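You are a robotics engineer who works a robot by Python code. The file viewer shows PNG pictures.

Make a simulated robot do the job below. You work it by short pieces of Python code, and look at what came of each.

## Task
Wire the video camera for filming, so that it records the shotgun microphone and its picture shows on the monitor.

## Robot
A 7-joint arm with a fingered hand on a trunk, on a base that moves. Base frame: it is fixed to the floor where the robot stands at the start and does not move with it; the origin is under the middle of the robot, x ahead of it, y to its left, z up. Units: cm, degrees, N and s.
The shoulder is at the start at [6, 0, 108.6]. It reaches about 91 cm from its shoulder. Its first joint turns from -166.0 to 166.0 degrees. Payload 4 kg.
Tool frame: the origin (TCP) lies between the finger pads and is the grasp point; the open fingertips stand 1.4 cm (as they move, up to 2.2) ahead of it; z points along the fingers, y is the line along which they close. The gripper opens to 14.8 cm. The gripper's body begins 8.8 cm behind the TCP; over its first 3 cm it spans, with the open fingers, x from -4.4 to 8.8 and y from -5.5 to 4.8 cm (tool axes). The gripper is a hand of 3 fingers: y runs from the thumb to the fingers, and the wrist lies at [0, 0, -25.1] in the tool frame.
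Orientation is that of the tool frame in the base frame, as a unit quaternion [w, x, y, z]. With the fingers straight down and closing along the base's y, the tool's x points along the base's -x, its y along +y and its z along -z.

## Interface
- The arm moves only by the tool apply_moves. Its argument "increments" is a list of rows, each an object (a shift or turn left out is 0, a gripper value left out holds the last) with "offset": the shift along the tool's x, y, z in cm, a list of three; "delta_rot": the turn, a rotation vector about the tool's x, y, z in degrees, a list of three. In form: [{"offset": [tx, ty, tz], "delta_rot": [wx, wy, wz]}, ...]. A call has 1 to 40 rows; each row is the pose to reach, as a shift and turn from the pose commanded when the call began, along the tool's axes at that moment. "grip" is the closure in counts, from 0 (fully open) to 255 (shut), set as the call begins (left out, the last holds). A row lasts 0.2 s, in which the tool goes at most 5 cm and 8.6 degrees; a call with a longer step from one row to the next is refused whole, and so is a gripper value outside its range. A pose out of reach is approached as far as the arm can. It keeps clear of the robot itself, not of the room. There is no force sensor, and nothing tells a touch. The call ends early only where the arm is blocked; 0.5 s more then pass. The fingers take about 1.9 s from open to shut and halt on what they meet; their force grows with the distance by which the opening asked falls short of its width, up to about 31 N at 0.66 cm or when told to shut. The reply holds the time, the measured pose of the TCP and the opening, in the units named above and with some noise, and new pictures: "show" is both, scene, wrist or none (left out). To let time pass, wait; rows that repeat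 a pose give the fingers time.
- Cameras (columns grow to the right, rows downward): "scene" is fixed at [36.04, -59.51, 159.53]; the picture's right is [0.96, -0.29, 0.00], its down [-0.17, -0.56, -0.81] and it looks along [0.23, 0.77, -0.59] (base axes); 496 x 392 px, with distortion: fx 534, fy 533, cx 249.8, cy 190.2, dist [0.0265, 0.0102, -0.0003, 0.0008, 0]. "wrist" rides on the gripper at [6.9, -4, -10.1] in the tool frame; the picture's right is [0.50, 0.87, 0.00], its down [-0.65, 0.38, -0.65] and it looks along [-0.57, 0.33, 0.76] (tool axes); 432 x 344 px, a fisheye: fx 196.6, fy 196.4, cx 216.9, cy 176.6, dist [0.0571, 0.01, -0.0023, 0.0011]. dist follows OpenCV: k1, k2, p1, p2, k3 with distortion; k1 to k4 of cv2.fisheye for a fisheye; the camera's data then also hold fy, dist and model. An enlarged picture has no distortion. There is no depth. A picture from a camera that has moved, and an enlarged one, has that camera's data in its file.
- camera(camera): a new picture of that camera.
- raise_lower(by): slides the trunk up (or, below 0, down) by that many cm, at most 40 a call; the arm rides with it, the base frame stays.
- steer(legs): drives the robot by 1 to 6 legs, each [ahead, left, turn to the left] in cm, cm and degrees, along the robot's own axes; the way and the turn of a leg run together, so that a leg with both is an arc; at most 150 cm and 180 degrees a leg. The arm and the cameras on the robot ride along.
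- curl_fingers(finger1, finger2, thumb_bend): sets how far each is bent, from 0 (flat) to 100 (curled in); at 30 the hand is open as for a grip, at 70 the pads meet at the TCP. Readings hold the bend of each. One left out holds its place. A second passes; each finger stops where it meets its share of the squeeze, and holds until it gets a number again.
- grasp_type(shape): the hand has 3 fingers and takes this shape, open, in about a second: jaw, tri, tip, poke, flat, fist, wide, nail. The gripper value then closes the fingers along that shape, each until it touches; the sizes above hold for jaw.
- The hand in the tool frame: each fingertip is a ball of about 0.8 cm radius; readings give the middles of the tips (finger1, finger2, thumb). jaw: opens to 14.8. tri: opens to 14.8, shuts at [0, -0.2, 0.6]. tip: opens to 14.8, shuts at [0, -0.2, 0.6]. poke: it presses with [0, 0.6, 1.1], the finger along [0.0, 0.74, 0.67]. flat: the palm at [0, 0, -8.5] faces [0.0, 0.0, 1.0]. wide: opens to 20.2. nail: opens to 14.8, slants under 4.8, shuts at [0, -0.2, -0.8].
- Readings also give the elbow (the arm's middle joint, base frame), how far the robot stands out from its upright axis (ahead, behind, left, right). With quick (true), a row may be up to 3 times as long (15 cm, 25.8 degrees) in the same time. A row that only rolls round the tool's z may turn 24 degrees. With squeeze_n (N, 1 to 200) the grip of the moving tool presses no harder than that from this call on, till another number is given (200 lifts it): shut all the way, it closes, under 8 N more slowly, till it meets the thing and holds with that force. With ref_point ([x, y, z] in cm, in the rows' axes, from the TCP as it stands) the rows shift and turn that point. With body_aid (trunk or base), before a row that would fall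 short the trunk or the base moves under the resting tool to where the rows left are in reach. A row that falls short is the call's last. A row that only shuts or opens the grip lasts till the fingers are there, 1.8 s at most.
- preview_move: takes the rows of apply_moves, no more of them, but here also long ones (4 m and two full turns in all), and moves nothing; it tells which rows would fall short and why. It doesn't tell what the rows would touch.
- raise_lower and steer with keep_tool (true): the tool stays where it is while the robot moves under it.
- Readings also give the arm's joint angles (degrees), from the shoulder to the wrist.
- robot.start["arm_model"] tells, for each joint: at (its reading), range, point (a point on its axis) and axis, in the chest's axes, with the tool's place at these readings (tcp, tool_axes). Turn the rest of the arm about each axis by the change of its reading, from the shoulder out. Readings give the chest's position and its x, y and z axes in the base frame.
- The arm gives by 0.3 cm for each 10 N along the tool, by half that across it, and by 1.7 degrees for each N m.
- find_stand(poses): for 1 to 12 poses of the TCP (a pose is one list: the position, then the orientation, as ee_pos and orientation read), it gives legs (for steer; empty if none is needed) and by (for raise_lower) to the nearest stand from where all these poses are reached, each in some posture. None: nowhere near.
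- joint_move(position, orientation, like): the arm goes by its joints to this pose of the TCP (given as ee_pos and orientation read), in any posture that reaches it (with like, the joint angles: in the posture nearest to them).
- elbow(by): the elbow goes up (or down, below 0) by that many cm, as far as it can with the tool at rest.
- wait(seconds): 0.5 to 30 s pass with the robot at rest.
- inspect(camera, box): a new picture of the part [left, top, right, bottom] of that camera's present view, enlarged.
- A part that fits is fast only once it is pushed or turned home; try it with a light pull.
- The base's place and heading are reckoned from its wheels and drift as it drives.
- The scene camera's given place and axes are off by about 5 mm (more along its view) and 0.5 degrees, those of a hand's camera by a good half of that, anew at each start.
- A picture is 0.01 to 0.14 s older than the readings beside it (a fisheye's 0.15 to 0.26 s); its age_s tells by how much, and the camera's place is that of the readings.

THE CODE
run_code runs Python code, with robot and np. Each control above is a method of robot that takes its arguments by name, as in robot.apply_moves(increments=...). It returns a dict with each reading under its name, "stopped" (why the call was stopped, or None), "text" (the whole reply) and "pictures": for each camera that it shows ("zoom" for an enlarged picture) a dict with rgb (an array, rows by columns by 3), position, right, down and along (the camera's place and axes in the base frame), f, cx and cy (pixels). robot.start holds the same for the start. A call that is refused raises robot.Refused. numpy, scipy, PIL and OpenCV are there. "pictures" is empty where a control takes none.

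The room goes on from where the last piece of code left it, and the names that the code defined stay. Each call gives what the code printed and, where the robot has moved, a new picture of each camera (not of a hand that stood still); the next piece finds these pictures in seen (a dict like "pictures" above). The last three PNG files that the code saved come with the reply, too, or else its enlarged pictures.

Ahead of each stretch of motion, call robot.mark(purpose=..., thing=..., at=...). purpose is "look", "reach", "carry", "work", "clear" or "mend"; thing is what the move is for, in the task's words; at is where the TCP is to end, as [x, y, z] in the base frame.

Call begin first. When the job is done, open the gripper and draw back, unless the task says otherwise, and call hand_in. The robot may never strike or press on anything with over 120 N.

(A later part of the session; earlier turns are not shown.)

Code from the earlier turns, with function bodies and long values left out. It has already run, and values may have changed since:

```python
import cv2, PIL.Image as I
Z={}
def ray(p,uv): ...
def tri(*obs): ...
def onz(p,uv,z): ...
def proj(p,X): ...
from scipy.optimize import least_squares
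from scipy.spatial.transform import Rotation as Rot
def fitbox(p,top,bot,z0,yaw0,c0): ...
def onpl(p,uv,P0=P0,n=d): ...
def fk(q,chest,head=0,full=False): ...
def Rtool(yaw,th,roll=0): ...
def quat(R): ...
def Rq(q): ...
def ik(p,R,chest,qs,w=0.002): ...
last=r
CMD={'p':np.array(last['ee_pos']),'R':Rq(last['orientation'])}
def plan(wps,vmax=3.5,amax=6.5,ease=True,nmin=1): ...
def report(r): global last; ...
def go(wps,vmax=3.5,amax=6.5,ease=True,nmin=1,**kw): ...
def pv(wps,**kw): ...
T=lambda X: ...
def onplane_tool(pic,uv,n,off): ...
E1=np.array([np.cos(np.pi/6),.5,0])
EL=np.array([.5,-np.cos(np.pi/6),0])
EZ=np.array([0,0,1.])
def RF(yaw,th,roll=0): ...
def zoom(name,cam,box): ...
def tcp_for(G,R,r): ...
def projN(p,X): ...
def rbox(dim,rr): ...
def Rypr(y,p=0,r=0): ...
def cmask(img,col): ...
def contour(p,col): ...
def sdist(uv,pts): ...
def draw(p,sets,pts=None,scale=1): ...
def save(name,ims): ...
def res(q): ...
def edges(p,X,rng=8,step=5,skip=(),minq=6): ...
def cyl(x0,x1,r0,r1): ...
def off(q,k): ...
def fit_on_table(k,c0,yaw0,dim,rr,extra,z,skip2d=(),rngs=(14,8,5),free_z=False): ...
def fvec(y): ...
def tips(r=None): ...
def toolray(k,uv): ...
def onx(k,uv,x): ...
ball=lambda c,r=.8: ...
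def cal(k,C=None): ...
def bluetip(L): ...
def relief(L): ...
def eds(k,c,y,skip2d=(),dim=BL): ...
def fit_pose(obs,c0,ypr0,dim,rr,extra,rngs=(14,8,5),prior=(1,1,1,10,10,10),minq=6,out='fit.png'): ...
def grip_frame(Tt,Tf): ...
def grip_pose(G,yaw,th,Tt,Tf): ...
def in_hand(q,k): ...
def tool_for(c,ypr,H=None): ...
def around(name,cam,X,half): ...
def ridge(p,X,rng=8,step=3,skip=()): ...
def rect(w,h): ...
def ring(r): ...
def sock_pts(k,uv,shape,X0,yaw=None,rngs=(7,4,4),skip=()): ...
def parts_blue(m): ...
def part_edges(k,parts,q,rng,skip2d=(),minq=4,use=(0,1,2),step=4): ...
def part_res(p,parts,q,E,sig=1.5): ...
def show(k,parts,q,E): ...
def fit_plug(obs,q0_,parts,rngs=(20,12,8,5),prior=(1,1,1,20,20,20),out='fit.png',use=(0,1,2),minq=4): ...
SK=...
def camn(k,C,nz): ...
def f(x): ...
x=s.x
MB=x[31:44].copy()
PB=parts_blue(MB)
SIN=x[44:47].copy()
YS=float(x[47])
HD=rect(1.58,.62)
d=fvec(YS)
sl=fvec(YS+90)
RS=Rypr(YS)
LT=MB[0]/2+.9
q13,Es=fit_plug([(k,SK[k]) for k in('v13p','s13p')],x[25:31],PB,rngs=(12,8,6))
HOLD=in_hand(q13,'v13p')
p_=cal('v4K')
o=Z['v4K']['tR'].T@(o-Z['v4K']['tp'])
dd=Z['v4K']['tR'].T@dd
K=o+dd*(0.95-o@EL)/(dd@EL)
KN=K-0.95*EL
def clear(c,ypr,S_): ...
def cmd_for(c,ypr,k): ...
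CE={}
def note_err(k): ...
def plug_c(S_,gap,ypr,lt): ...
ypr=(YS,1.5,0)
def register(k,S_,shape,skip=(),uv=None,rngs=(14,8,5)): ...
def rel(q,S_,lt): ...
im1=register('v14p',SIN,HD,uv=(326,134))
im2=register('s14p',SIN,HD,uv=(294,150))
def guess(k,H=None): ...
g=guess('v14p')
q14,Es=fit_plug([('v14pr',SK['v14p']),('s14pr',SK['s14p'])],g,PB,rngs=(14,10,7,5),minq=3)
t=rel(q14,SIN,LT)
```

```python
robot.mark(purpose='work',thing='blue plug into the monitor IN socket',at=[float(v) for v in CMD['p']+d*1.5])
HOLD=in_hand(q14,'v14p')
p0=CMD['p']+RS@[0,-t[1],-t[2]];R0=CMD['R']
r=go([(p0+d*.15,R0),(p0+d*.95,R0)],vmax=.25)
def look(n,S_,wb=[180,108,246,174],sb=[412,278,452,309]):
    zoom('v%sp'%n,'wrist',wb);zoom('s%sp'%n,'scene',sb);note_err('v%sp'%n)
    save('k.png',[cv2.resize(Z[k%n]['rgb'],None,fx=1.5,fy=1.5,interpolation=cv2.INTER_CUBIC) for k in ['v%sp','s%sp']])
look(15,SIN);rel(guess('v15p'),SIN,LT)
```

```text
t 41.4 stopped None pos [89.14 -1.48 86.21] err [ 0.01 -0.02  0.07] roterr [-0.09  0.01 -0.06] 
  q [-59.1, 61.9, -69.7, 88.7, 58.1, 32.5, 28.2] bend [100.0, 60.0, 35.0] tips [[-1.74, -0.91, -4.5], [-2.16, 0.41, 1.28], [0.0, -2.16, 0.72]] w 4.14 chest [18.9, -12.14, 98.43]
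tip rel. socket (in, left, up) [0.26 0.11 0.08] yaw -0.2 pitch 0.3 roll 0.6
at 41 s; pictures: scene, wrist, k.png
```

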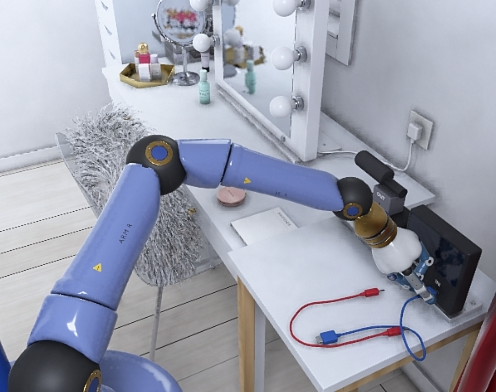

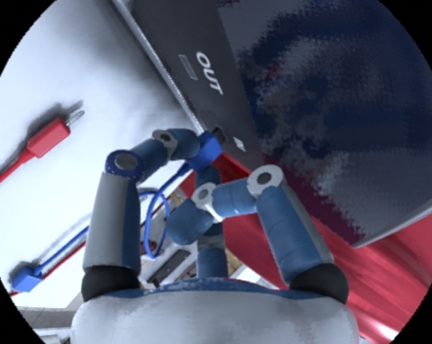

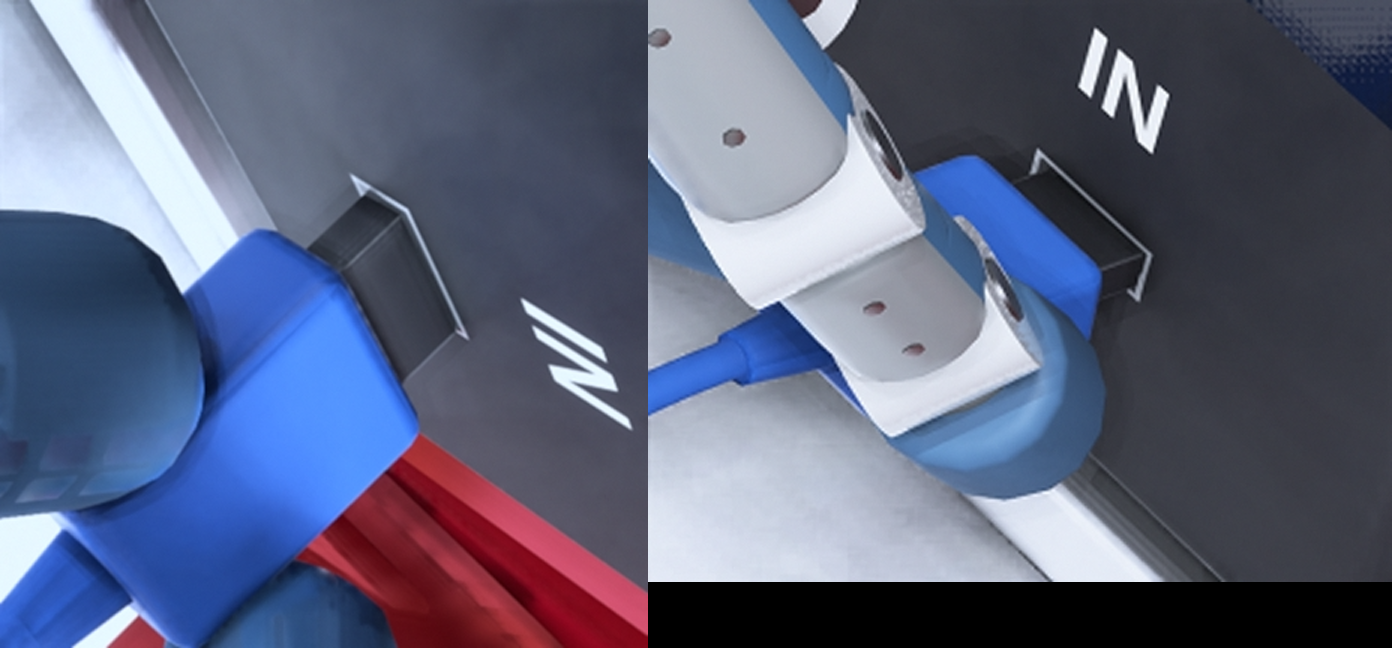

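```python
def register_pts(k,S_,obs):
    """obs: list of (offset on the panel (left, up), pixel)"""
    p=cal(k);v=S_-p['position'];v/=np.linalg.norm(v);a=np.cross(v,EZ);a/=np.linalg.norm(a);b=np.cross(v,a)
    X=np.array([S_+RS@[0,*o] for o,_ in obs]);U=np.array([u for _,u in obs])
    s=least_squares(lambda x:(projN({**p,'position':p['position']+a*x[0]+b*x[1]},X)-U).ravel(),[0,0]);dl=a*s.x[0]+b*s.x[1]
    Z[k+'r']={**Z[k],'position':Z[k]['position']+dl};print(k,'shift',dl,np.abs(s.fun).max().round(1))
register_pts('v15p',SIN,[((.83,-.34),(351/1.5,173/1.5)),((.83,.34),(410/1.5,207/1.5)),((-.83,.34),(468/1.5,338/1.5))])
Z['s15pr']=Z['s15p']
SK['v15p']=SK['v14p'];SK['s15p']=[[(0,100),(170,100),(215,140),(298,215),(310,270),(240,340),(160,300),(110,215),(0,210)]]
q15,Es=fit_plug([('v15pr',SK['v15p']),('s15pr',SK['s15p'])],guess('v15p'),PB,rngs=(14,10,7,5),minq=3,use=(0,2));t=rel(q15,SIN,LT)
zoom('v15z','wrist',[206,120,234,148]);zoom('s15z','scene',[426,285,446,301])
save('k.png',[cv2.resize(Z[k]['rgb'],None,fx=1.5,fy=1.5,interpolation=cv2.INTER_CUBIC) for k in ['v15z','s15z']])
```

```text
v15p shift [-0.2  -0.05 -0.07] 1.0
tip rel. socket (in, left, up) [ 0.14 -0.08 -0.01] yaw -3.4 pitch -0.9 roll -0.2
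at 41 s; pictures: fit.png, k.png
```

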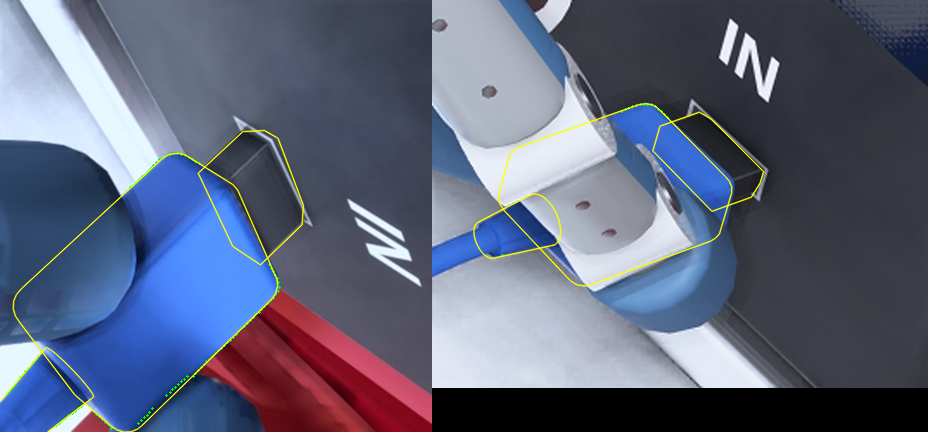

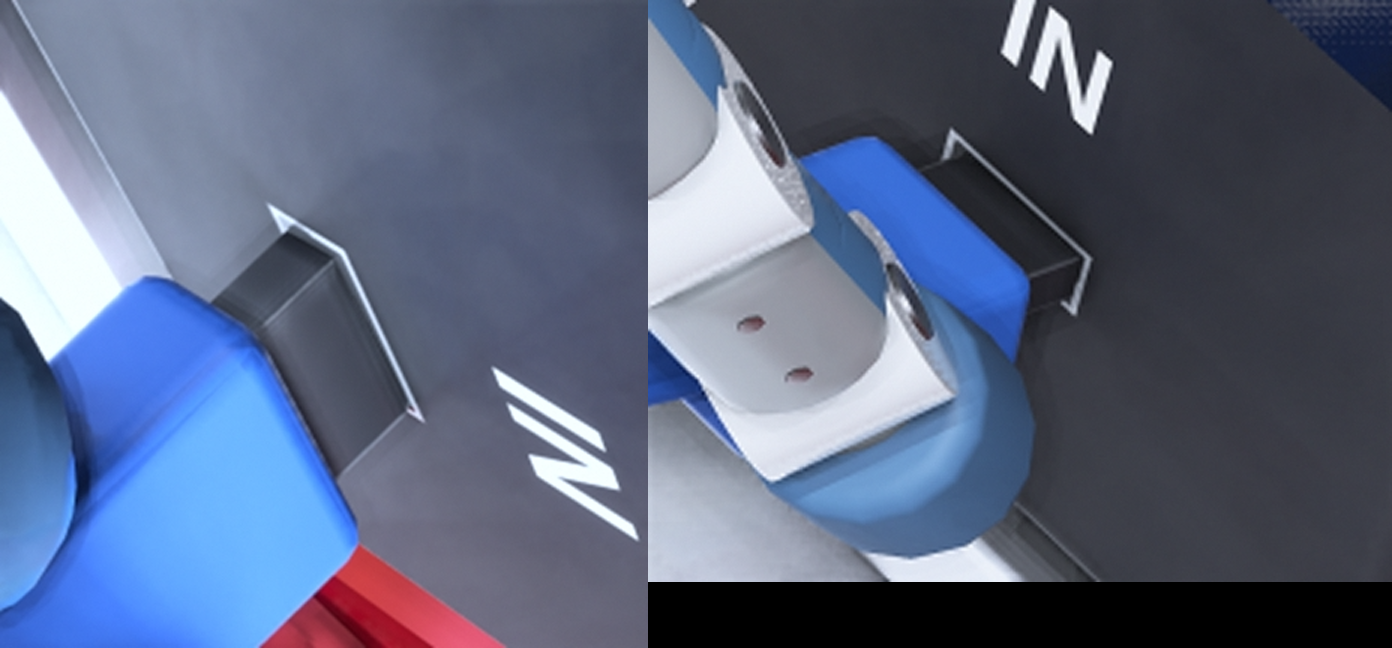

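```python
def nudge(p,R,shift=(0,0,0),yaw=0,pitch=0,roll=0,tip=None,pinch=None):
    Ry=Rot.from_rotvec(EZ*np.radians(yaw)).as_matrix()@Rot.from_rotvec(d*np.radians(roll)).as_matrix();Rp=Rot.from_rotvec(-sl*np.radians(pitch)).as_matrix()
    if pinch is None: pinch=tips()[1:].mean(0)
    p=pinch+Rp@(p-pinch);R=Rp@R
    p=tip+Ry@(p-tip);R=Ry@R
    return p+RS@np.array(shift,float),R
r=go([nudge(CMD['p'],CMD['R'],(.6,0,0),yaw=3.5,pitch=1.5,tip=SIN)],vmax=.2,amax=1.5)
look(16,SIN);rel(guess('v16p'),SIN,LT)
```

```text
t 42.6 stopped None pos [89.61 -1.58 86.24] err [-0.07 -0.08  0.09] roterr [-0.02 -0.16 -0.36] 
  q [-57.2, 58.9, -65.8, 90.2, 60.6, 27.7, 21.2] bend [100.0, 61.0, 35.0] tips [[-1.74, -0.91, -4.5], [-1.96, 0.27, 1.38], [-0.05, -2.08, 0.61]] w 4.12 chest [18.91, -12.13, 98.43]
tip rel. socket (in, left, up) [0.78 0.07 0.18] yaw 3.0 pitch 2.0 roll 0.7
at 43 s; pictures: scene, wrist, k.png
```

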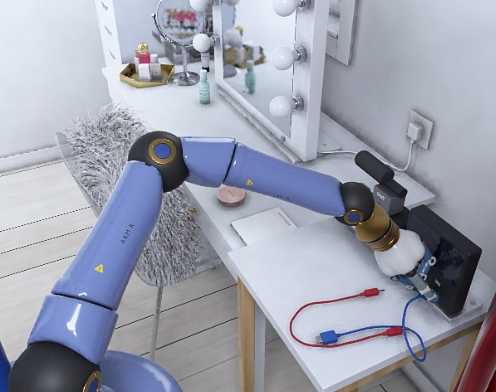

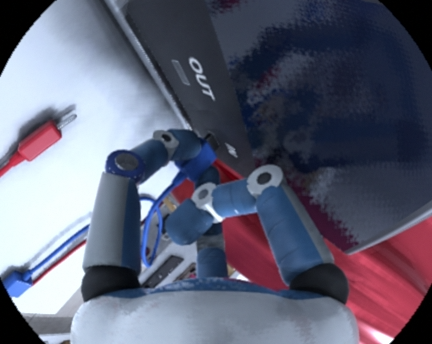

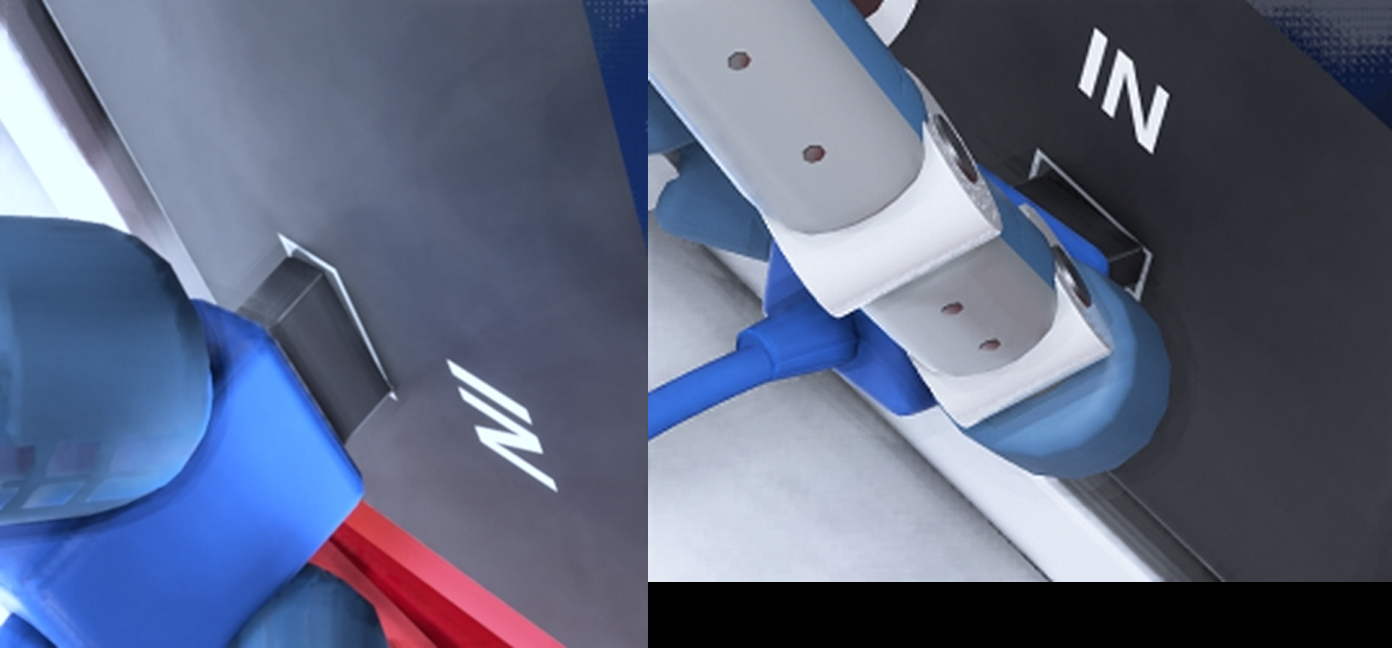

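```python
register_pts('v16p',SIN,[((.83,-.34),(277/1.5,232/1.5)),((.83,.34),(337/1.5,268/1.5)),((-.83,.34),(397/1.5,401/1.5))])
Z['s16pr']=Z['s16p']
zoom('v16w','wrist',[168,118,240,190])
Z['v16wr']={**Z['v16w'],'position':Z['v16pr']['position']}
SK['v16w']=[[(0,60),(150,80),(200,150),(195,230),(130,280),(0,280)]];SK['s16p']=[[(0,100),(210,60),(225,120),(300,180),(350,240),(330,320),(230,320),(165,240),(110,215),(0,140)]]
q16,Es=fit_plug([('v16wr',SK['v16w']),('s16pr',SK['s16p'])],q15+[0,-.1,0,4,0,3],PB,rngs=(14,10,7,5),minq=3,use=(0,2));t=rel(q16,SIN,LT)
print((tips()-q16[:3])@Rypr(*q16[3:]))
zoom('v16z','wrist',[200,127,226,153]);zoom('s16z','scene',[428,285,446,300])
def bright(im,g=.6): return (255*(im/255.)**g).astype(np.uint8)
save('k.png',[cv2.resize(bright(Z[k]['rgb']),None,fx=1.5,fy=1.5,interpolation=cv2.INTER_CUBIC) for k in ['v16z','s16z']])
save('k2.png',[cv2.resize(bright(Z[k]['rgb']),None,fx=1.5,fy=1.5,interpolation=cv2.INTER_CUBIC) for k in ['v15z','s15z']])
```

```text
v16p shift [-0.    0.02 -0.02] 0.9
tip rel. socket (in, left, up) [ 0.2  -0.05  0.05] yaw 0.1 pitch -3.4 roll 2.2
[[-4.03  1.41  3.79]
 [-0.03 -1.49  0.38]
 [-0.03  1.62  0.01]]
at 43 s; pictures: fit.png, k.png, k2.png
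```

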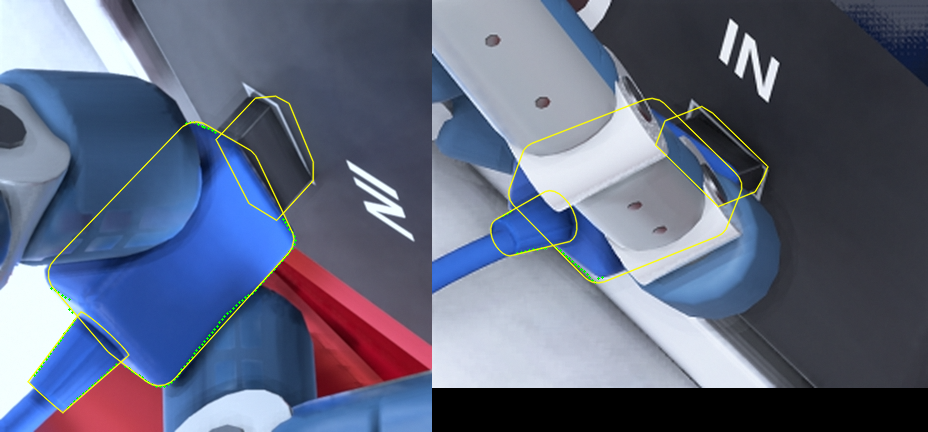

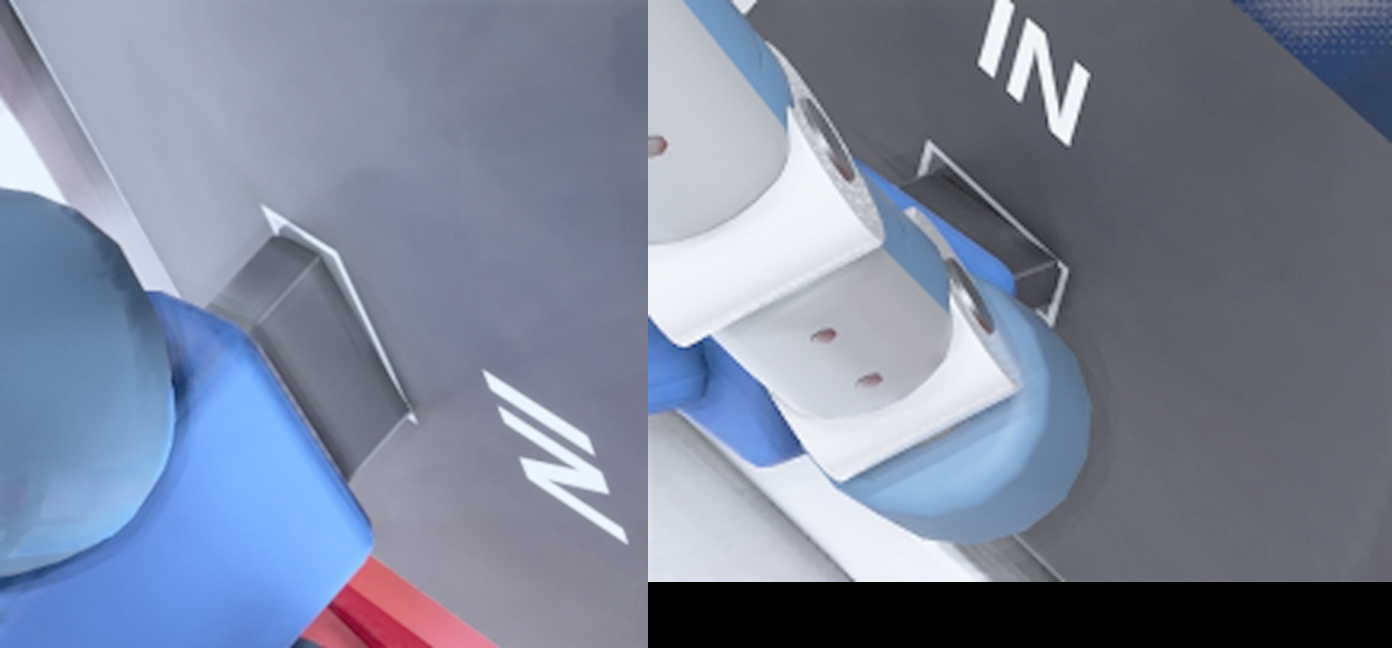

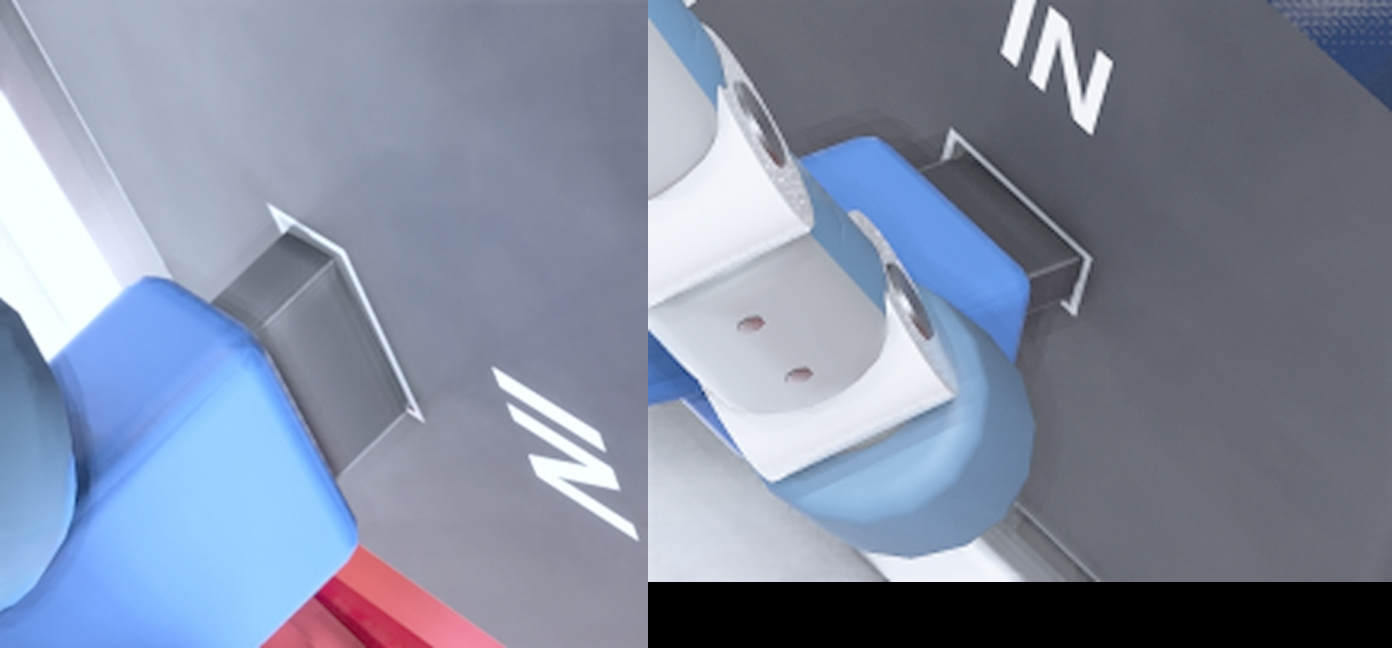

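```python
HOLD=in_hand(q16+[0,0,0,0,0,-5],'v16p')
zoom('s16w','scene',[280,270,460,380])
p=cal('s16w')
for n,u in [('C body',(250,64)),('D body',(316,170)),('B body',(132,185))]: print(n,onz(p,u,80.7))
print('plate edge',onz(cal('s13'),(330,262),80.9),onz(cal('s13'),(432,360),80.9))
for n,k,u in [('C tip','sB',(369,123)),('C body','sB',(324,131)),('D tip','sB',(453,259)),('D body','sB',(405,268))]: print(n,onz(cal(k),u,80.55))
```

```text
C body [83.47  8.59 80.7 ]
D body [82.97 -1.96 80.7 ]
B body [70.36  0.59 80.7 ]
plate edge [90.94 -2.75 80.9 ] [91.61 -6.62 80.9 ]
C tip [84.3   4.29 80.55]
C body [81.57  4.5  80.55]
D tip [83.72 -5.73 80.55]
D body [81.01 -5.51 80.55]
at 43 s; pictures: 126_zoom.png
```

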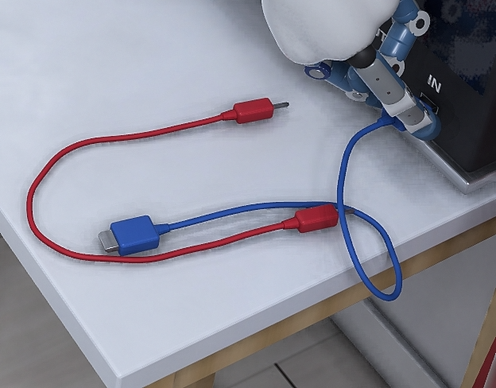

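```python
for n,u in [('C body',(253,110)),('D body',(316,219)),('B body',(132,235))]: print(n,onz(p,u,80.7))
CE['v16p']=(np.array([.15,-.09,.05]),np.eye(3))
pdn,Rdn=cmd_for((86.2,-.7,80.98),(4,0,0),'v16p')
print('thumb at set-down',pdn+CE['v16p'][0]+Rdn@np.array(last['fingertips'][2]),'f2',pdn+CE['v16p'][0]+Rdn@np.array(last['fingertips'][1]))
robot.mark(purpose='mend',thing='blue video cable, first plug: set down to grip anew',at=[float(v) for v in pdn])
r=go([(CMD['p']-d*1.6,CMD['R']),(pdn+[0.5,0,1.6],Rdn),(pdn,Rdn)],vmax=1.1,amax=3)
print(tips())
zoom('v17p','wrist',[150,105,250,205]);zoom('s17p','scene',[385,280,455,340])
```

```text
C body [81.49  4.36 80.7 ]
D body [80.83 -5.72 80.7 ]
B body [68.62 -3.29 80.7 ]
thumb at set-down [86.06  0.9  81.13] f2 [86.27 -2.21 81.23]
t 44.6 stopped None pos [86.57 -0.42 82.86] err [ 0.19 -0.11  0.11] roterr [-0.14  0.1  -0.08] 
  q [-63.0, 59.9, -63.9, 98.6, 64.9, 19.7, 26.7] bend [100.0, 61.0, 35.0] tips [[-1.74, -0.91, -4.5], [-1.91, 0.43, 1.32], [-0.05, -2.08, 0.61]] w 4.07 chest [18.93, -12.13, 98.43]
[[82.15  0.08 84.94]
 [86.37 -2.3  81.45]
 [86.1   0.88 81.19]]
at 45 s; pictures: scene, wrist, 128_zoom.png, 129_zoom.png
```

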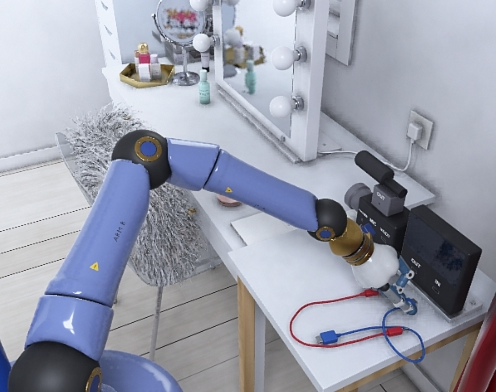

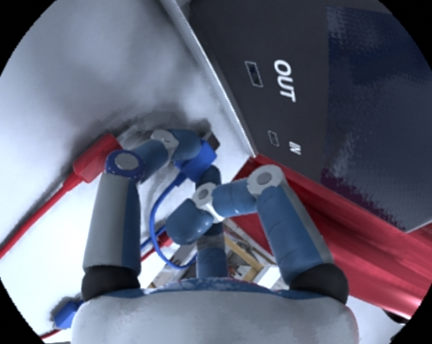

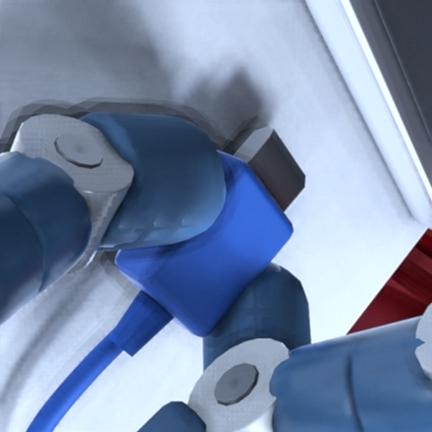

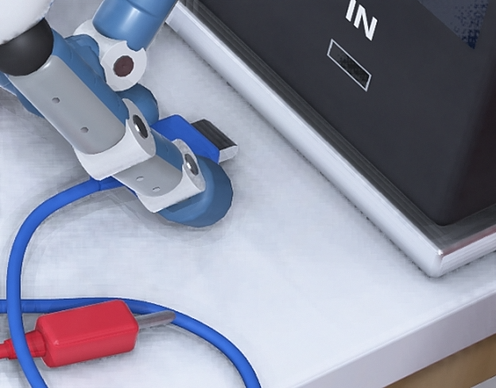

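```python
zoom('v17o','wrist',[236,56,272,92]);zoom('v17i','wrist',[258,123,288,153])
save('k.png',[cv2.resize(bright(Z[k]['rgb']),None,fx=1.3,fy=1.3,interpolation=cv2.INTER_CUBIC) for k in ['v17o','v17i']])
```

```text
at 45 s; pictures: k.png
```

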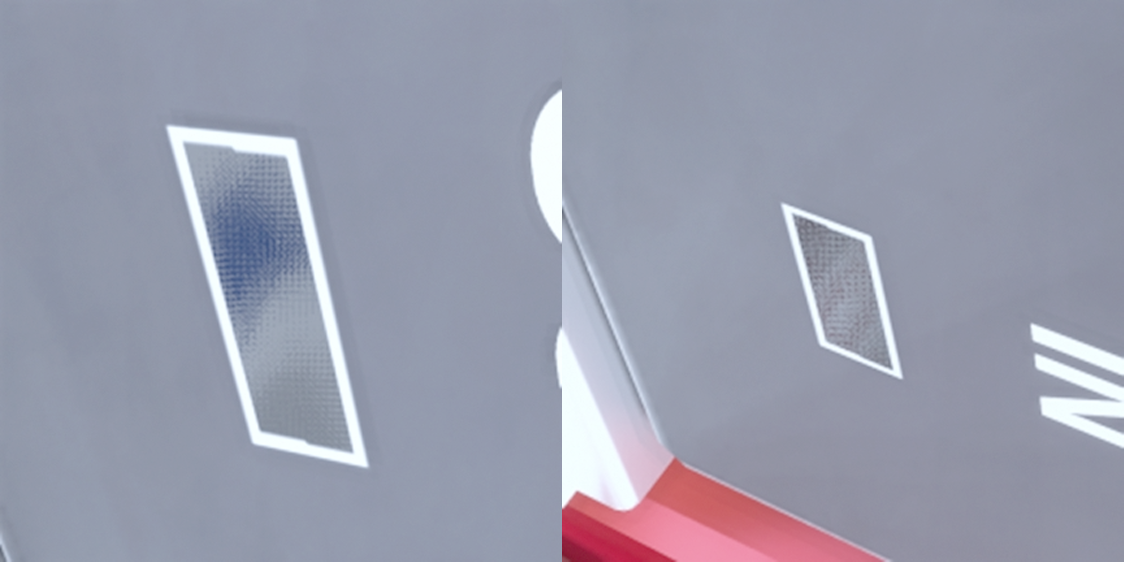

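```python
r=go([(CMD['p']+[0,0,-.25],CMD['R'])])
r=robot.curl_fingers(finger2=55);report(r)
r=go([(CMD['p']+[-.1,.25,.3],CMD['R']),(CMD['p']+[-.8,.2,3],RF(6,42,-12))],vmax=1.2,amax=5)
zoom('s18p','scene',[385,280,455,340])
```

```text
t 45.0 stopped None pos [86.52 -0.38 82.55] err [ 0.14 -0.07  0.05] roterr [-0.14  0.1  -0.08] 
  q [-62.9, 59.9, -63.6, 98.7, 65.1, 19.3, 26.5] bend [100.0, 61.0, 35.0] tips [[-1.74, -0.91, -4.5], [-1.91, 0.43, 1.32], [-0.05, -2.08, 0.61]] w 4.06 chest [18.92, -12.14, 98.44]
t 45.9 stopped None pos [86.51 -0.38 82.51] err [ 0.13 -0.07  0.01] roterr [-0.14  0.1  -0.08] 
  q [-62.9, 59.8, -63.6, 98.7, 65.1, 19.4, 26.5] bend [100.0, 55.0, 35.0] tips [[-1.74, -0.91, -4.5], [-3.0, 1.57, 1.12], [0.01, -2.1, 0.61]] w 4.06 chest [18.93, -12.14, 98.43]
t 47.6 stopped None pos [85.61 -0.12 85.5 ] err [ 0.03 -0.01  0.  ] roterr [-0.44 -0.16 -0.21] 
  q [-56.0, 44.5, -51.8, 104.5, 73.4, 11.4, 6.4] bend [100.0, 55.0, 36.0] tips [[-1.74, -0.91, -4.5], [-3.11, 1.74, 0.72], [0.01, -2.1, 0.61]] w 4.03 chest [18.91, -12.01, 98.61]
at 48 s; pictures: scene, wrist, 136_zoom.png
```

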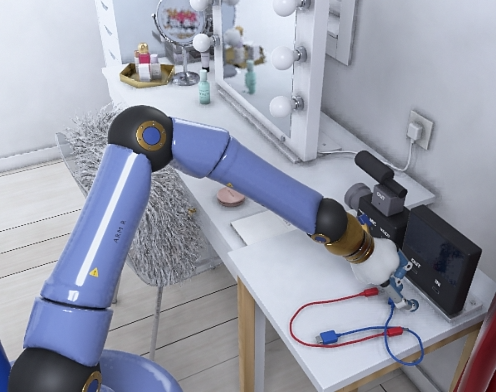

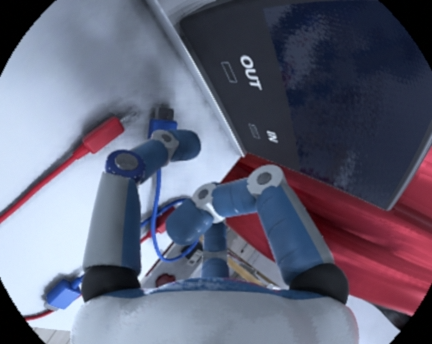

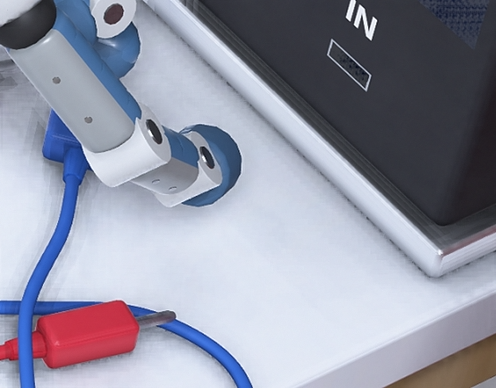

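```python
zoom('v18p','wrist',[132,95,196,159]);zoom('s18q','scene',[372,278,417,314])
ZT=80.62
print(onz(cal('v18p'),(205,100),ZT+.2),onz(cal('s18p'),(75,165),ZT))
save('k.png',[cv2.resize(Z[k]['rgb'],None,fx=1.3,fy=1.3,interpolation=cv2.INTER_CUBIC) for k in ['v18p','s18q']])
```

```text
[85.94  3.69 80.82] [83.82  0.1  80.62]
at 48 s; pictures: k.png
```

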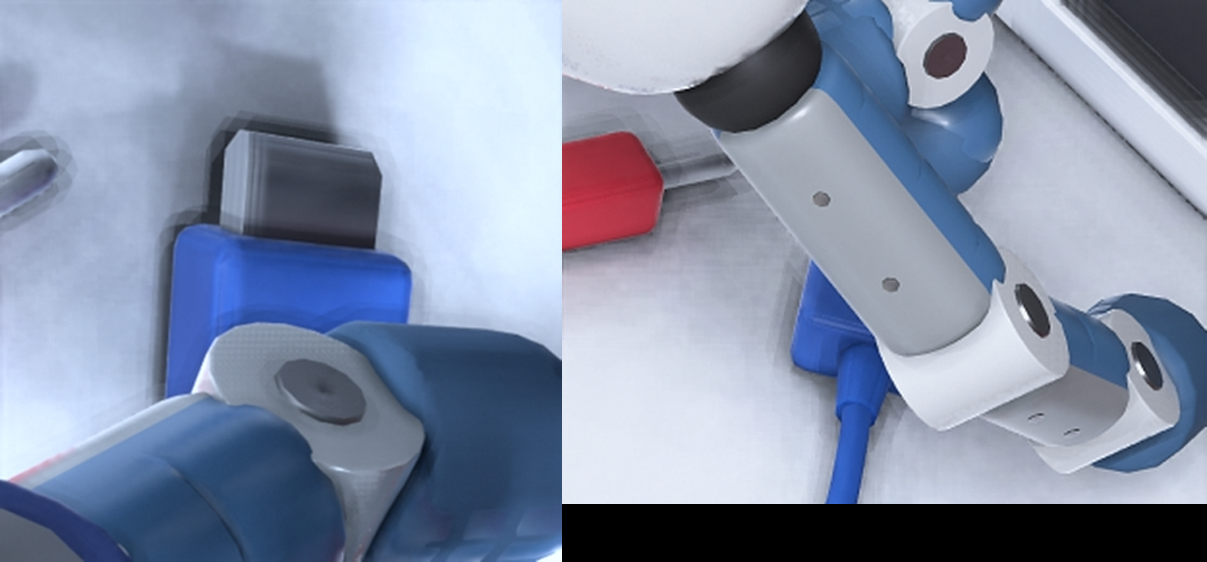

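```python
SK['v18p']=[[(150,270),(175,240),(432,240),(432,432),(0,432),(0,350)]];SK['s18q']=[[(110,90),(200,60),(496,200),(496,388),(290,340),(245,280),(185,195)]]
tipc=onz(cal('v18p'),(236,112),ZT);rear=onz(cal('s18q'),(228,280),ZT);y0=np.degrees(np.arctan2(*(tipc-rear)[[1,0]]));print(tipc,rear,y0)
q18,Es=fit_plug([(k,SK[k]) for k in('v18p','s18q')],[*(rear+fvec(y0)*1.4),y0,0,0],PB,rngs=(20,12,8,5),prior=(1,1,.3,20,2,2));print(q18)
Rg=RF(q18[3],45);G=q18[:3]-0.8*fvec(q18[3]);G[2]=80.9;pg=tcp_for(G,Rg,2.05)
def hand_pts(p_,R_,r):
    out={}
    for n,e in[('f1',E1),('f2',np.array([-.866,.5,0])),('th',np.array([0,-1.,0]))]:
        out[n]=np.array([p_+R_@(e*a+[0,0,b]) for a,b in[(r,.6),(r+1.6,-1.1),(r*.7+3.6,-4.1)]])
    out['cam']=p_+R_@[7.3,-4.2,-10.6];out['wrist']=p_+R_@[0,0,-25.1];return out
for k,v in hand_pts(pg,Rg,2.8).items(): print(k,v, 'panel gap',((SIN-v)@d).round(1))
pv([(pg+[0,0,3],Rg),(pg,Rg)])
```

```text
[86.3   3.3  80.62] [83.94  0.42 80.62] 50.60158869006272
[84.92  1.53 80.6  51.98 -0.13  0.29]
f1 [[86.09  3.03 83.6 ]
 [86.05  2.97 85.94]
 [85.25  1.95 88.88]] panel gap [4.3 4.4 5.3]
f2 [[86.17 -0.81 80.63]
 [86.17 -3.05 81.27]
 [85.41 -5.67 82.98]] panel gap [4.9 5.3 6.5]
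th [[82.35  2.18 80.63]
 [80.17  1.64 81.27]
 [77.82  0.27 82.98]] panel gap [ 8.1 10.4 12.9]
cam [76.09  2.07 92.53] panel gap 14.3
wrist [ 73.68 -12.85  99.8 ] panel gap 19.3
11 every row is in reach
fingertips at the last pose, as now bent (base frame): [[81.8, -2.6, 83.8], [86.6, -1.5, 80.3], [83.1, 1.9, 81.0]]
at 48 s; pictures: scene, wrist, fit.png
```

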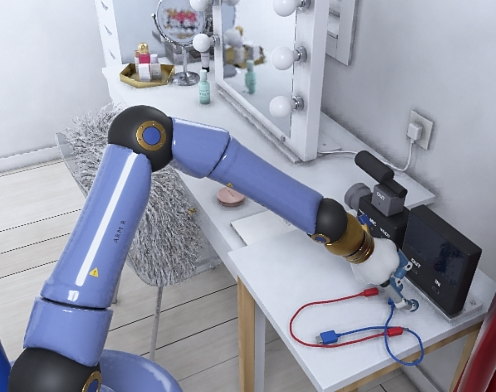

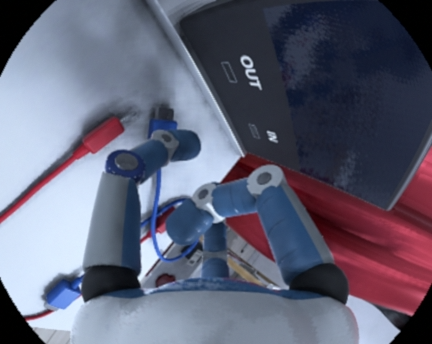

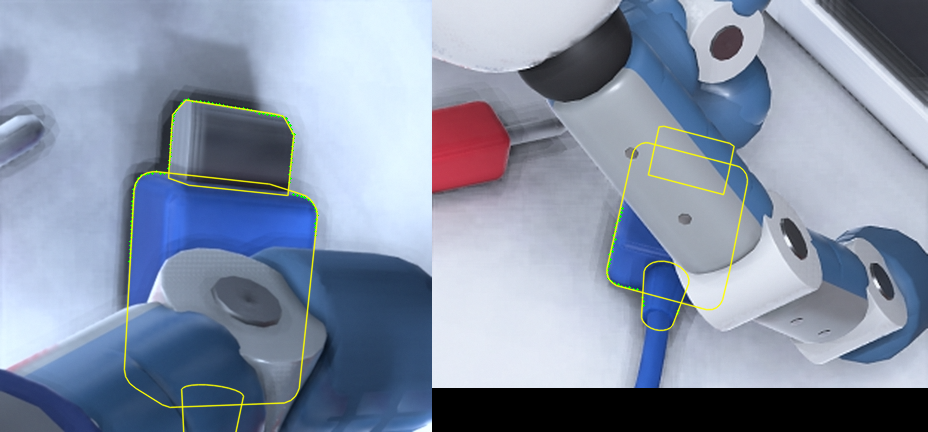

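```python
G=q18[:3]-0.65*fvec(q18[3]);G[2]=80.92;pg=tcp_for(G,Rg,2.05)
robot.mark(purpose='mend',thing='blue video cable, first plug: grip anew',at=[float(v) for v in pg])
r=go([(pg+[0,0,2.2]-[.1,-.08,.05],Rg)],vmax=2,amax=5,grip=192)
ERR=np.array(last['ee_pos'])-CMD['p']
zoom('v19p','wrist',[150,105,260,215]);zoom('s19p','scene',[365,270,430,320])
print(tips())
```

```text
t 50.4 stopped None pos [84.68  1.05 84.31] err [ 0.08 -0.28  0.09] roterr [-0.3  -0.08 -0.24] 
  q [-20.0, 41.6, -28.5, 97.7, 86.5, 49.8, -54.5] bend [60.0, 60.0, 60.0] tips [[2.16, 1.32, 0.61], [-2.3, 1.35, 0.6], [0.04, -2.65, 0.58]] w 3.59 chest [18.92, -12.04, 98.65]
[[86.1   2.76 85.66]
 [86.19 -0.79 82.97]
 [82.55  2.08 82.98]]
at 50 s; pictures: scene, wrist, 143_zoom.png, 144_zoom.png
```

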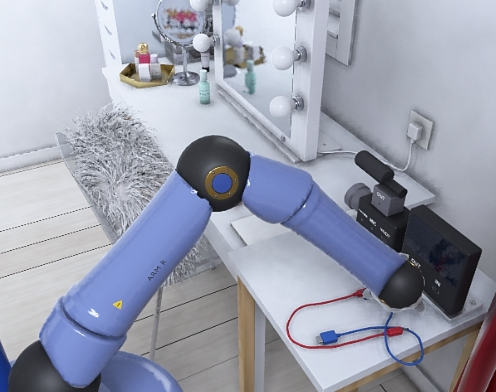

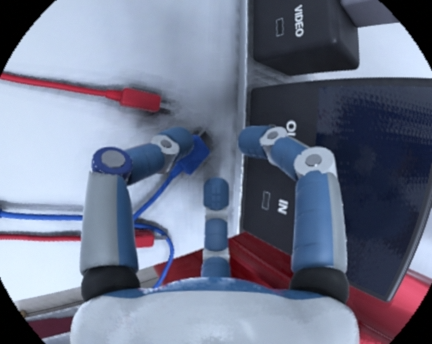

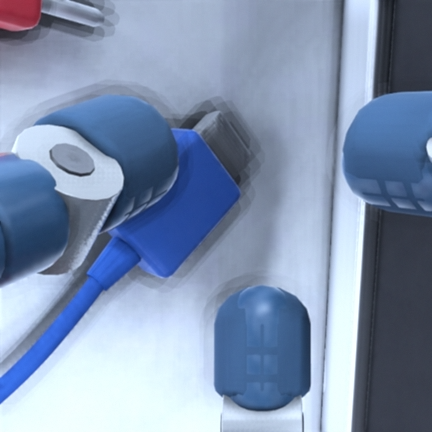

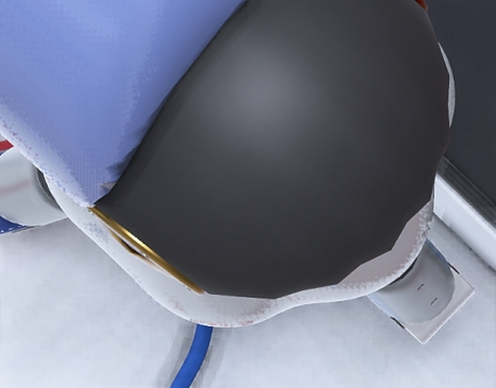

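```python
SK['v19p']=[[(10,130),(120,90),(170,120),(182,170),(160,205),(100,240),(50,280),(0,280)]]
q19,Es=fit_plug([('v19p',SK['v19p'])],q18,PB,rngs=(20,12,8,5),prior=(1,1,.03,20,1,1));print(q19)
print((tips()-q19[:3])@Rypr(q19[3]))
```

```text
[84.59  1.43 80.59 52.38 -0.5   0.37]
[[ 1.98 -0.39  5.07]
 [-0.78 -2.62  2.38]
 [-0.73  2.01  2.39]]
at 50 s; pictures: fit.png
```

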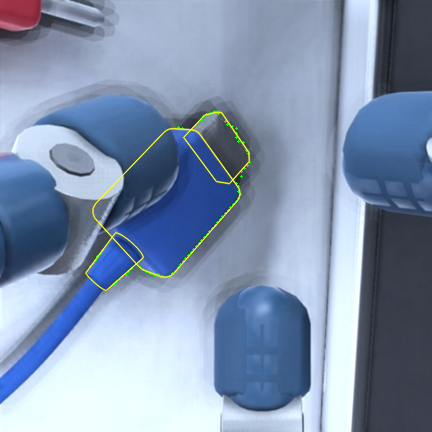

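```python
Rq_=Rypr(q19[3]);p1=CMD['p']+Rq_@[-.1,.3,0]
r=go([(p1+[0,0,-.9],Rg),(p1+[0,0,-2.33],Rg)],vmax=.8)
print((tips()-q19[:3])@Rq_)
zoom('v20p','wrist',[160,115,260,215])
r=go([(CMD['p'],Rg)],grip=255)
print((tips()-q19[:3])@Rq_)
zoom('v21p','wrist',[160,115,260,215])
```

```text
t 51.8 stopped None pos [84.26  1.35 82.25] err [-0.04 -0.08  0.36] roterr [ 0.08  0.16 -0.08] 
  q [-19.1, 43.5, -26.8, 98.7, 89.5, 49.2, -58.1] bend [60.0, 60.0, 60.0] tips [[2.16, 1.32, 0.61], [-2.14, 1.32, 0.57], [-0.03, -2.53, 0.54]] w 3.62 chest [18.86, -12.02, 98.66]
[[ 1.96  0.12  3.02]
 [-0.72 -2.    0.41]
 [-0.78  2.39  0.37]]
t 52.5 stopped None pos [84.34  1.36 81.96] err [ 0.04 -0.07  0.07] roterr [ 0.02 -0.01 -0.32] 
  q [-19.1, 43.6, -26.8, 98.7, 89.6, 49.0, -58.3] bend [64.0, 63.0, 64.0] tips [[1.68, 1.02, 0.62], [-1.83, 1.15, 0.66], [0.06, -1.9, 0.56]] w 2.24 chest [18.9, -12.03, 98.64]
[[ 1.62  0.09  2.32]
 [-0.48 -1.75  0.19]
 [-0.42  1.83  0.34]]
at 52 s; pictures: scene, wrist, 147_zoom.png, 149_zoom.png
```

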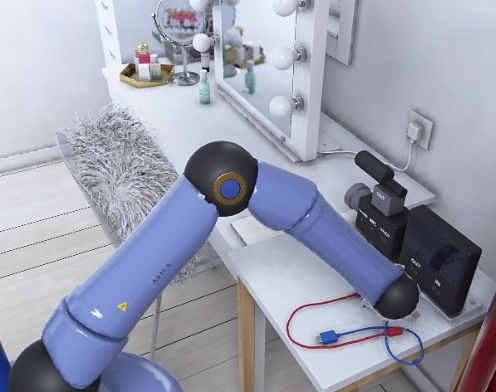

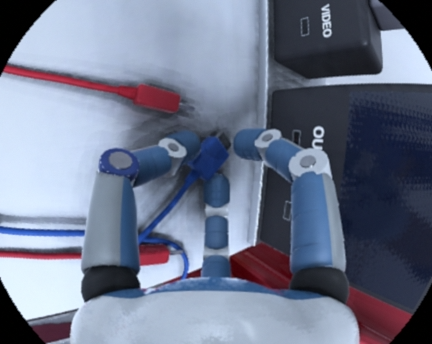

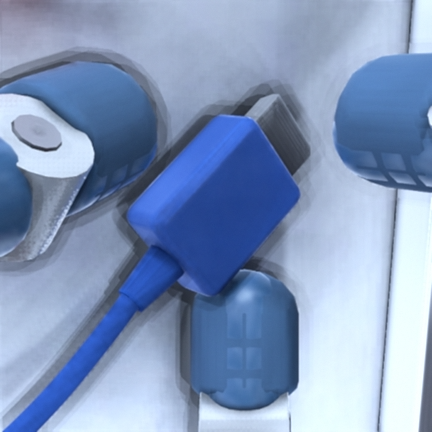

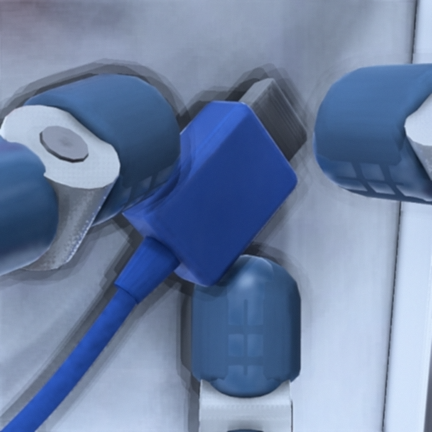

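```python
robot.mark(purpose='carry',thing='blue video cable, first plug, to the monitor IN socket',at=[86.5,-2.4,85.6])
r=robot.wait(seconds=0.7);report(r);print((tips()-q19[:3])@Rq_)
zoom('v22p','wrist',[160,115,260,215])
r=go([(CMD['p']+[0,0,3],Rg)],vmax=1.2)
zoom('v23p','wrist',[160,115,260,215])
```

```text
t 53.2 stopped None pos [84.38  1.37 81.96] err [ 0.08 -0.06  0.07] roterr [-0.02 -0.06 -0.17] 
  q [-19.1, 43.6, -26.8, 98.7, 89.8, 48.9, -58.5] bend [70.0, 63.0, 63.0] tips [[0.71, 0.32, 0.55], [-1.83, 1.15, 0.66], [0.0, -2.06, 0.48]] w 1.98 chest [18.91, -12.02, 98.65]
[[ 0.76  0.2   1.53]
 [-0.44 -1.78  0.19]
 [-0.54  1.91  0.3 ]]
t 54.7 stopped None pos [84.42  1.29 85.06] err [ 0.12 -0.14  0.17] roterr [-0.17 -0.   -0.28] 
  q [-21.0, 40.6, -29.4, 98.3, 86.2, 50.2, -53.7] bend [72.0, 68.0, 44.0] tips [[0.35, -0.17, 0.49], [-0.67, 0.64, 0.79], [0.06, -6.15, 0.73]] w 4.85 chest [18.92, -12.02, 98.6]
at 55 s; pictures: scene, wrist, 152_zoom.png, 154_zoom.png
```

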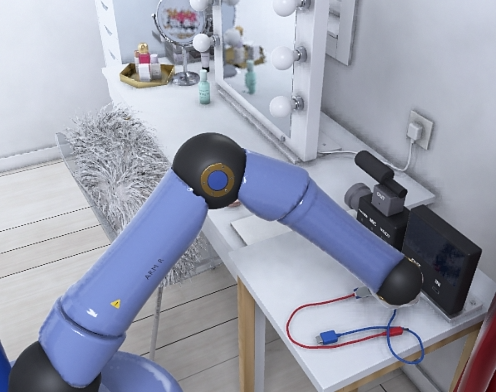

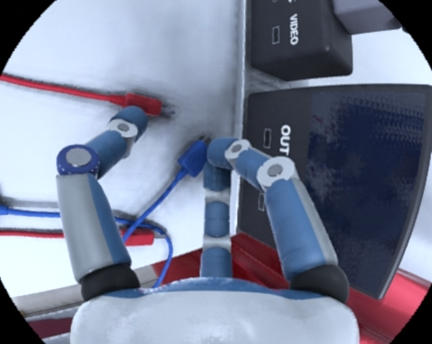

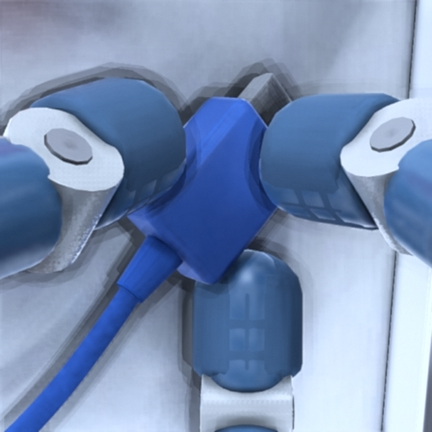

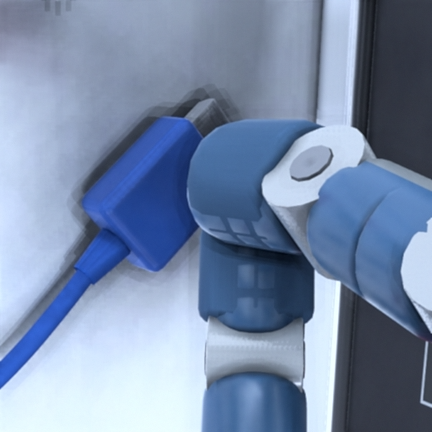

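```python
r=robot.wait(seconds=0.5);report(r);print(tips())
zoom('v24p','wrist',[150,115,250,215])
q24,Es=fit_plug([('v23p',[[(188,130),(330,110),(432,160),(432,432),(195,432),(195,240)]])],q19,PB,rngs=(30,20,12,8,5),prior=(1,1,.03,20,1,1));print(q24)
q20,Es=fit_plug([('v20p',[[(0,60),(130,55),(165,110),(160,170),(60,260),(0,260)]])],q19,PB,rngs=(30,20,12,8,5),prior=(1,1,.03,20,1,1),out=None);print(q20)
q22,Es=fit_plug([('v22p',[[(0,100),(130,70),(190,120),(185,190),(60,280),(0,280)],[(255,130),(290,90),(432,90),(432,240),(280,220)]])],q19,PB,rngs=(30,20,12,8,5),prior=(1,1,.1,20,10,10),out='fit2.png');print(q22)
```

```text
t 57.6 stopped None pos [84.43  1.29 85.04] err [ 0.13 -0.14  0.15] roterr [-0.02 -0.06 -0.17] 
  q [-21.0, 40.7, -29.4, 98.3, 86.3, 50.2, -53.8] bend [70.0, 69.0, 70.0] tips [[0.62, 0.14, 0.72], [-0.74, 0.38, 0.84], [-0.02, -1.03, 0.69]] w 0.0 chest [18.91, -12.02, 98.6]
[[84.86  2.14 84.96]
 [85.15  1.07 84.13]
 [83.81  1.92 84.17]]
[84.89  1.61 81.36 53.77 -1.04  0.57]
[84.84  1.43 80.56 50.91 -0.83  3.8 ]
[84.92  1.44 80.56 66.3  -1.24 27.02]
at 58 s; pictures: scene, wrist, fit.png, fit2.png
```

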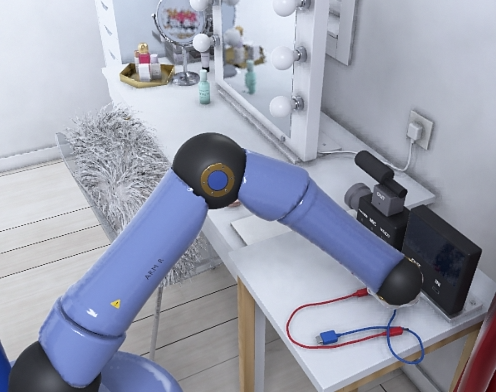

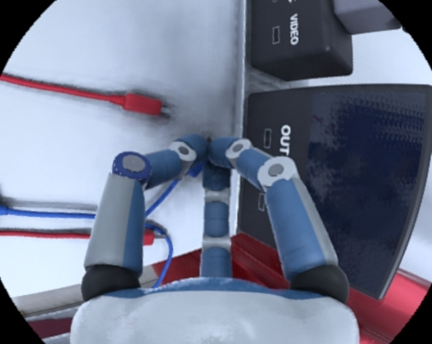

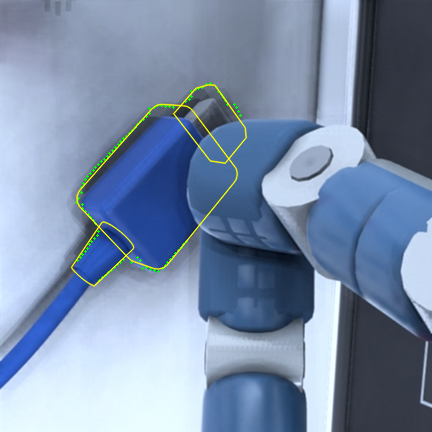

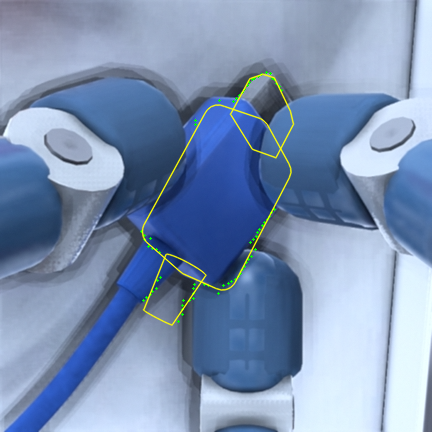

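```python
robot.mark(purpose='mend',thing='blue video cable, first plug: grip anew',at=[84.3,1.3,82.0])
r=robot.curl_fingers(finger2=61,thumb_bend=48);report(r)
r=robot.curl_fingers(finger1=100);report(r)
r=robot.curl_fingers(finger2=67.5,thumb_bend=56);report(r)
```

```text
t 58.7 stopped None pos [84.43  1.29 85.04] err [ 0.13 -0.14  0.15] roterr [-0.02 -0.06 -0.17] 
  q [-21.0, 40.7, -29.4, 98.3, 86.3, 50.2, -53.8] bend [71.0, 61.0, 48.0] tips [[0.36, 0.21, 0.61], [-2.08, 1.23, 0.59], [-0.01, -4.91, 0.65]] w 3.58 chest [18.91, -12.02, 98.6]
t 60.0 stopped None pos [84.42  1.29 85.03] err [ 0.12 -0.14  0.14] roterr [-0.02 -0.06 -0.17] 
  q [-21.0, 40.7, -29.4, 98.3, 86.3, 50.2, -53.8] bend [88.0, 61.0, 44.0] tips [[-1.82, -0.97, -2.07], [-2.08, 1.23, 0.59], [0.04, -4.81, 0.59]] w 3.55 chest [18.91, -12.02, 98.6]
t 61.2 stopped None pos [84.43  1.29 85.04] err [ 0.13 -0.14  0.15] roterr [-0.02 -0.06 -0.17] 
  q [-21.0, 40.7, -29.4, 98.3, 86.3, 50.2, -53.8] bend [100.0, 67.0, 57.0] tips [[-1.82, -0.96, -4.48], [-1.21, 0.7, 0.6], [0.03, -2.7, -0.05]] w 3.65 chest [18.91, -12.02, 98.6]
at 61 s; pictures: scene, wrist
```

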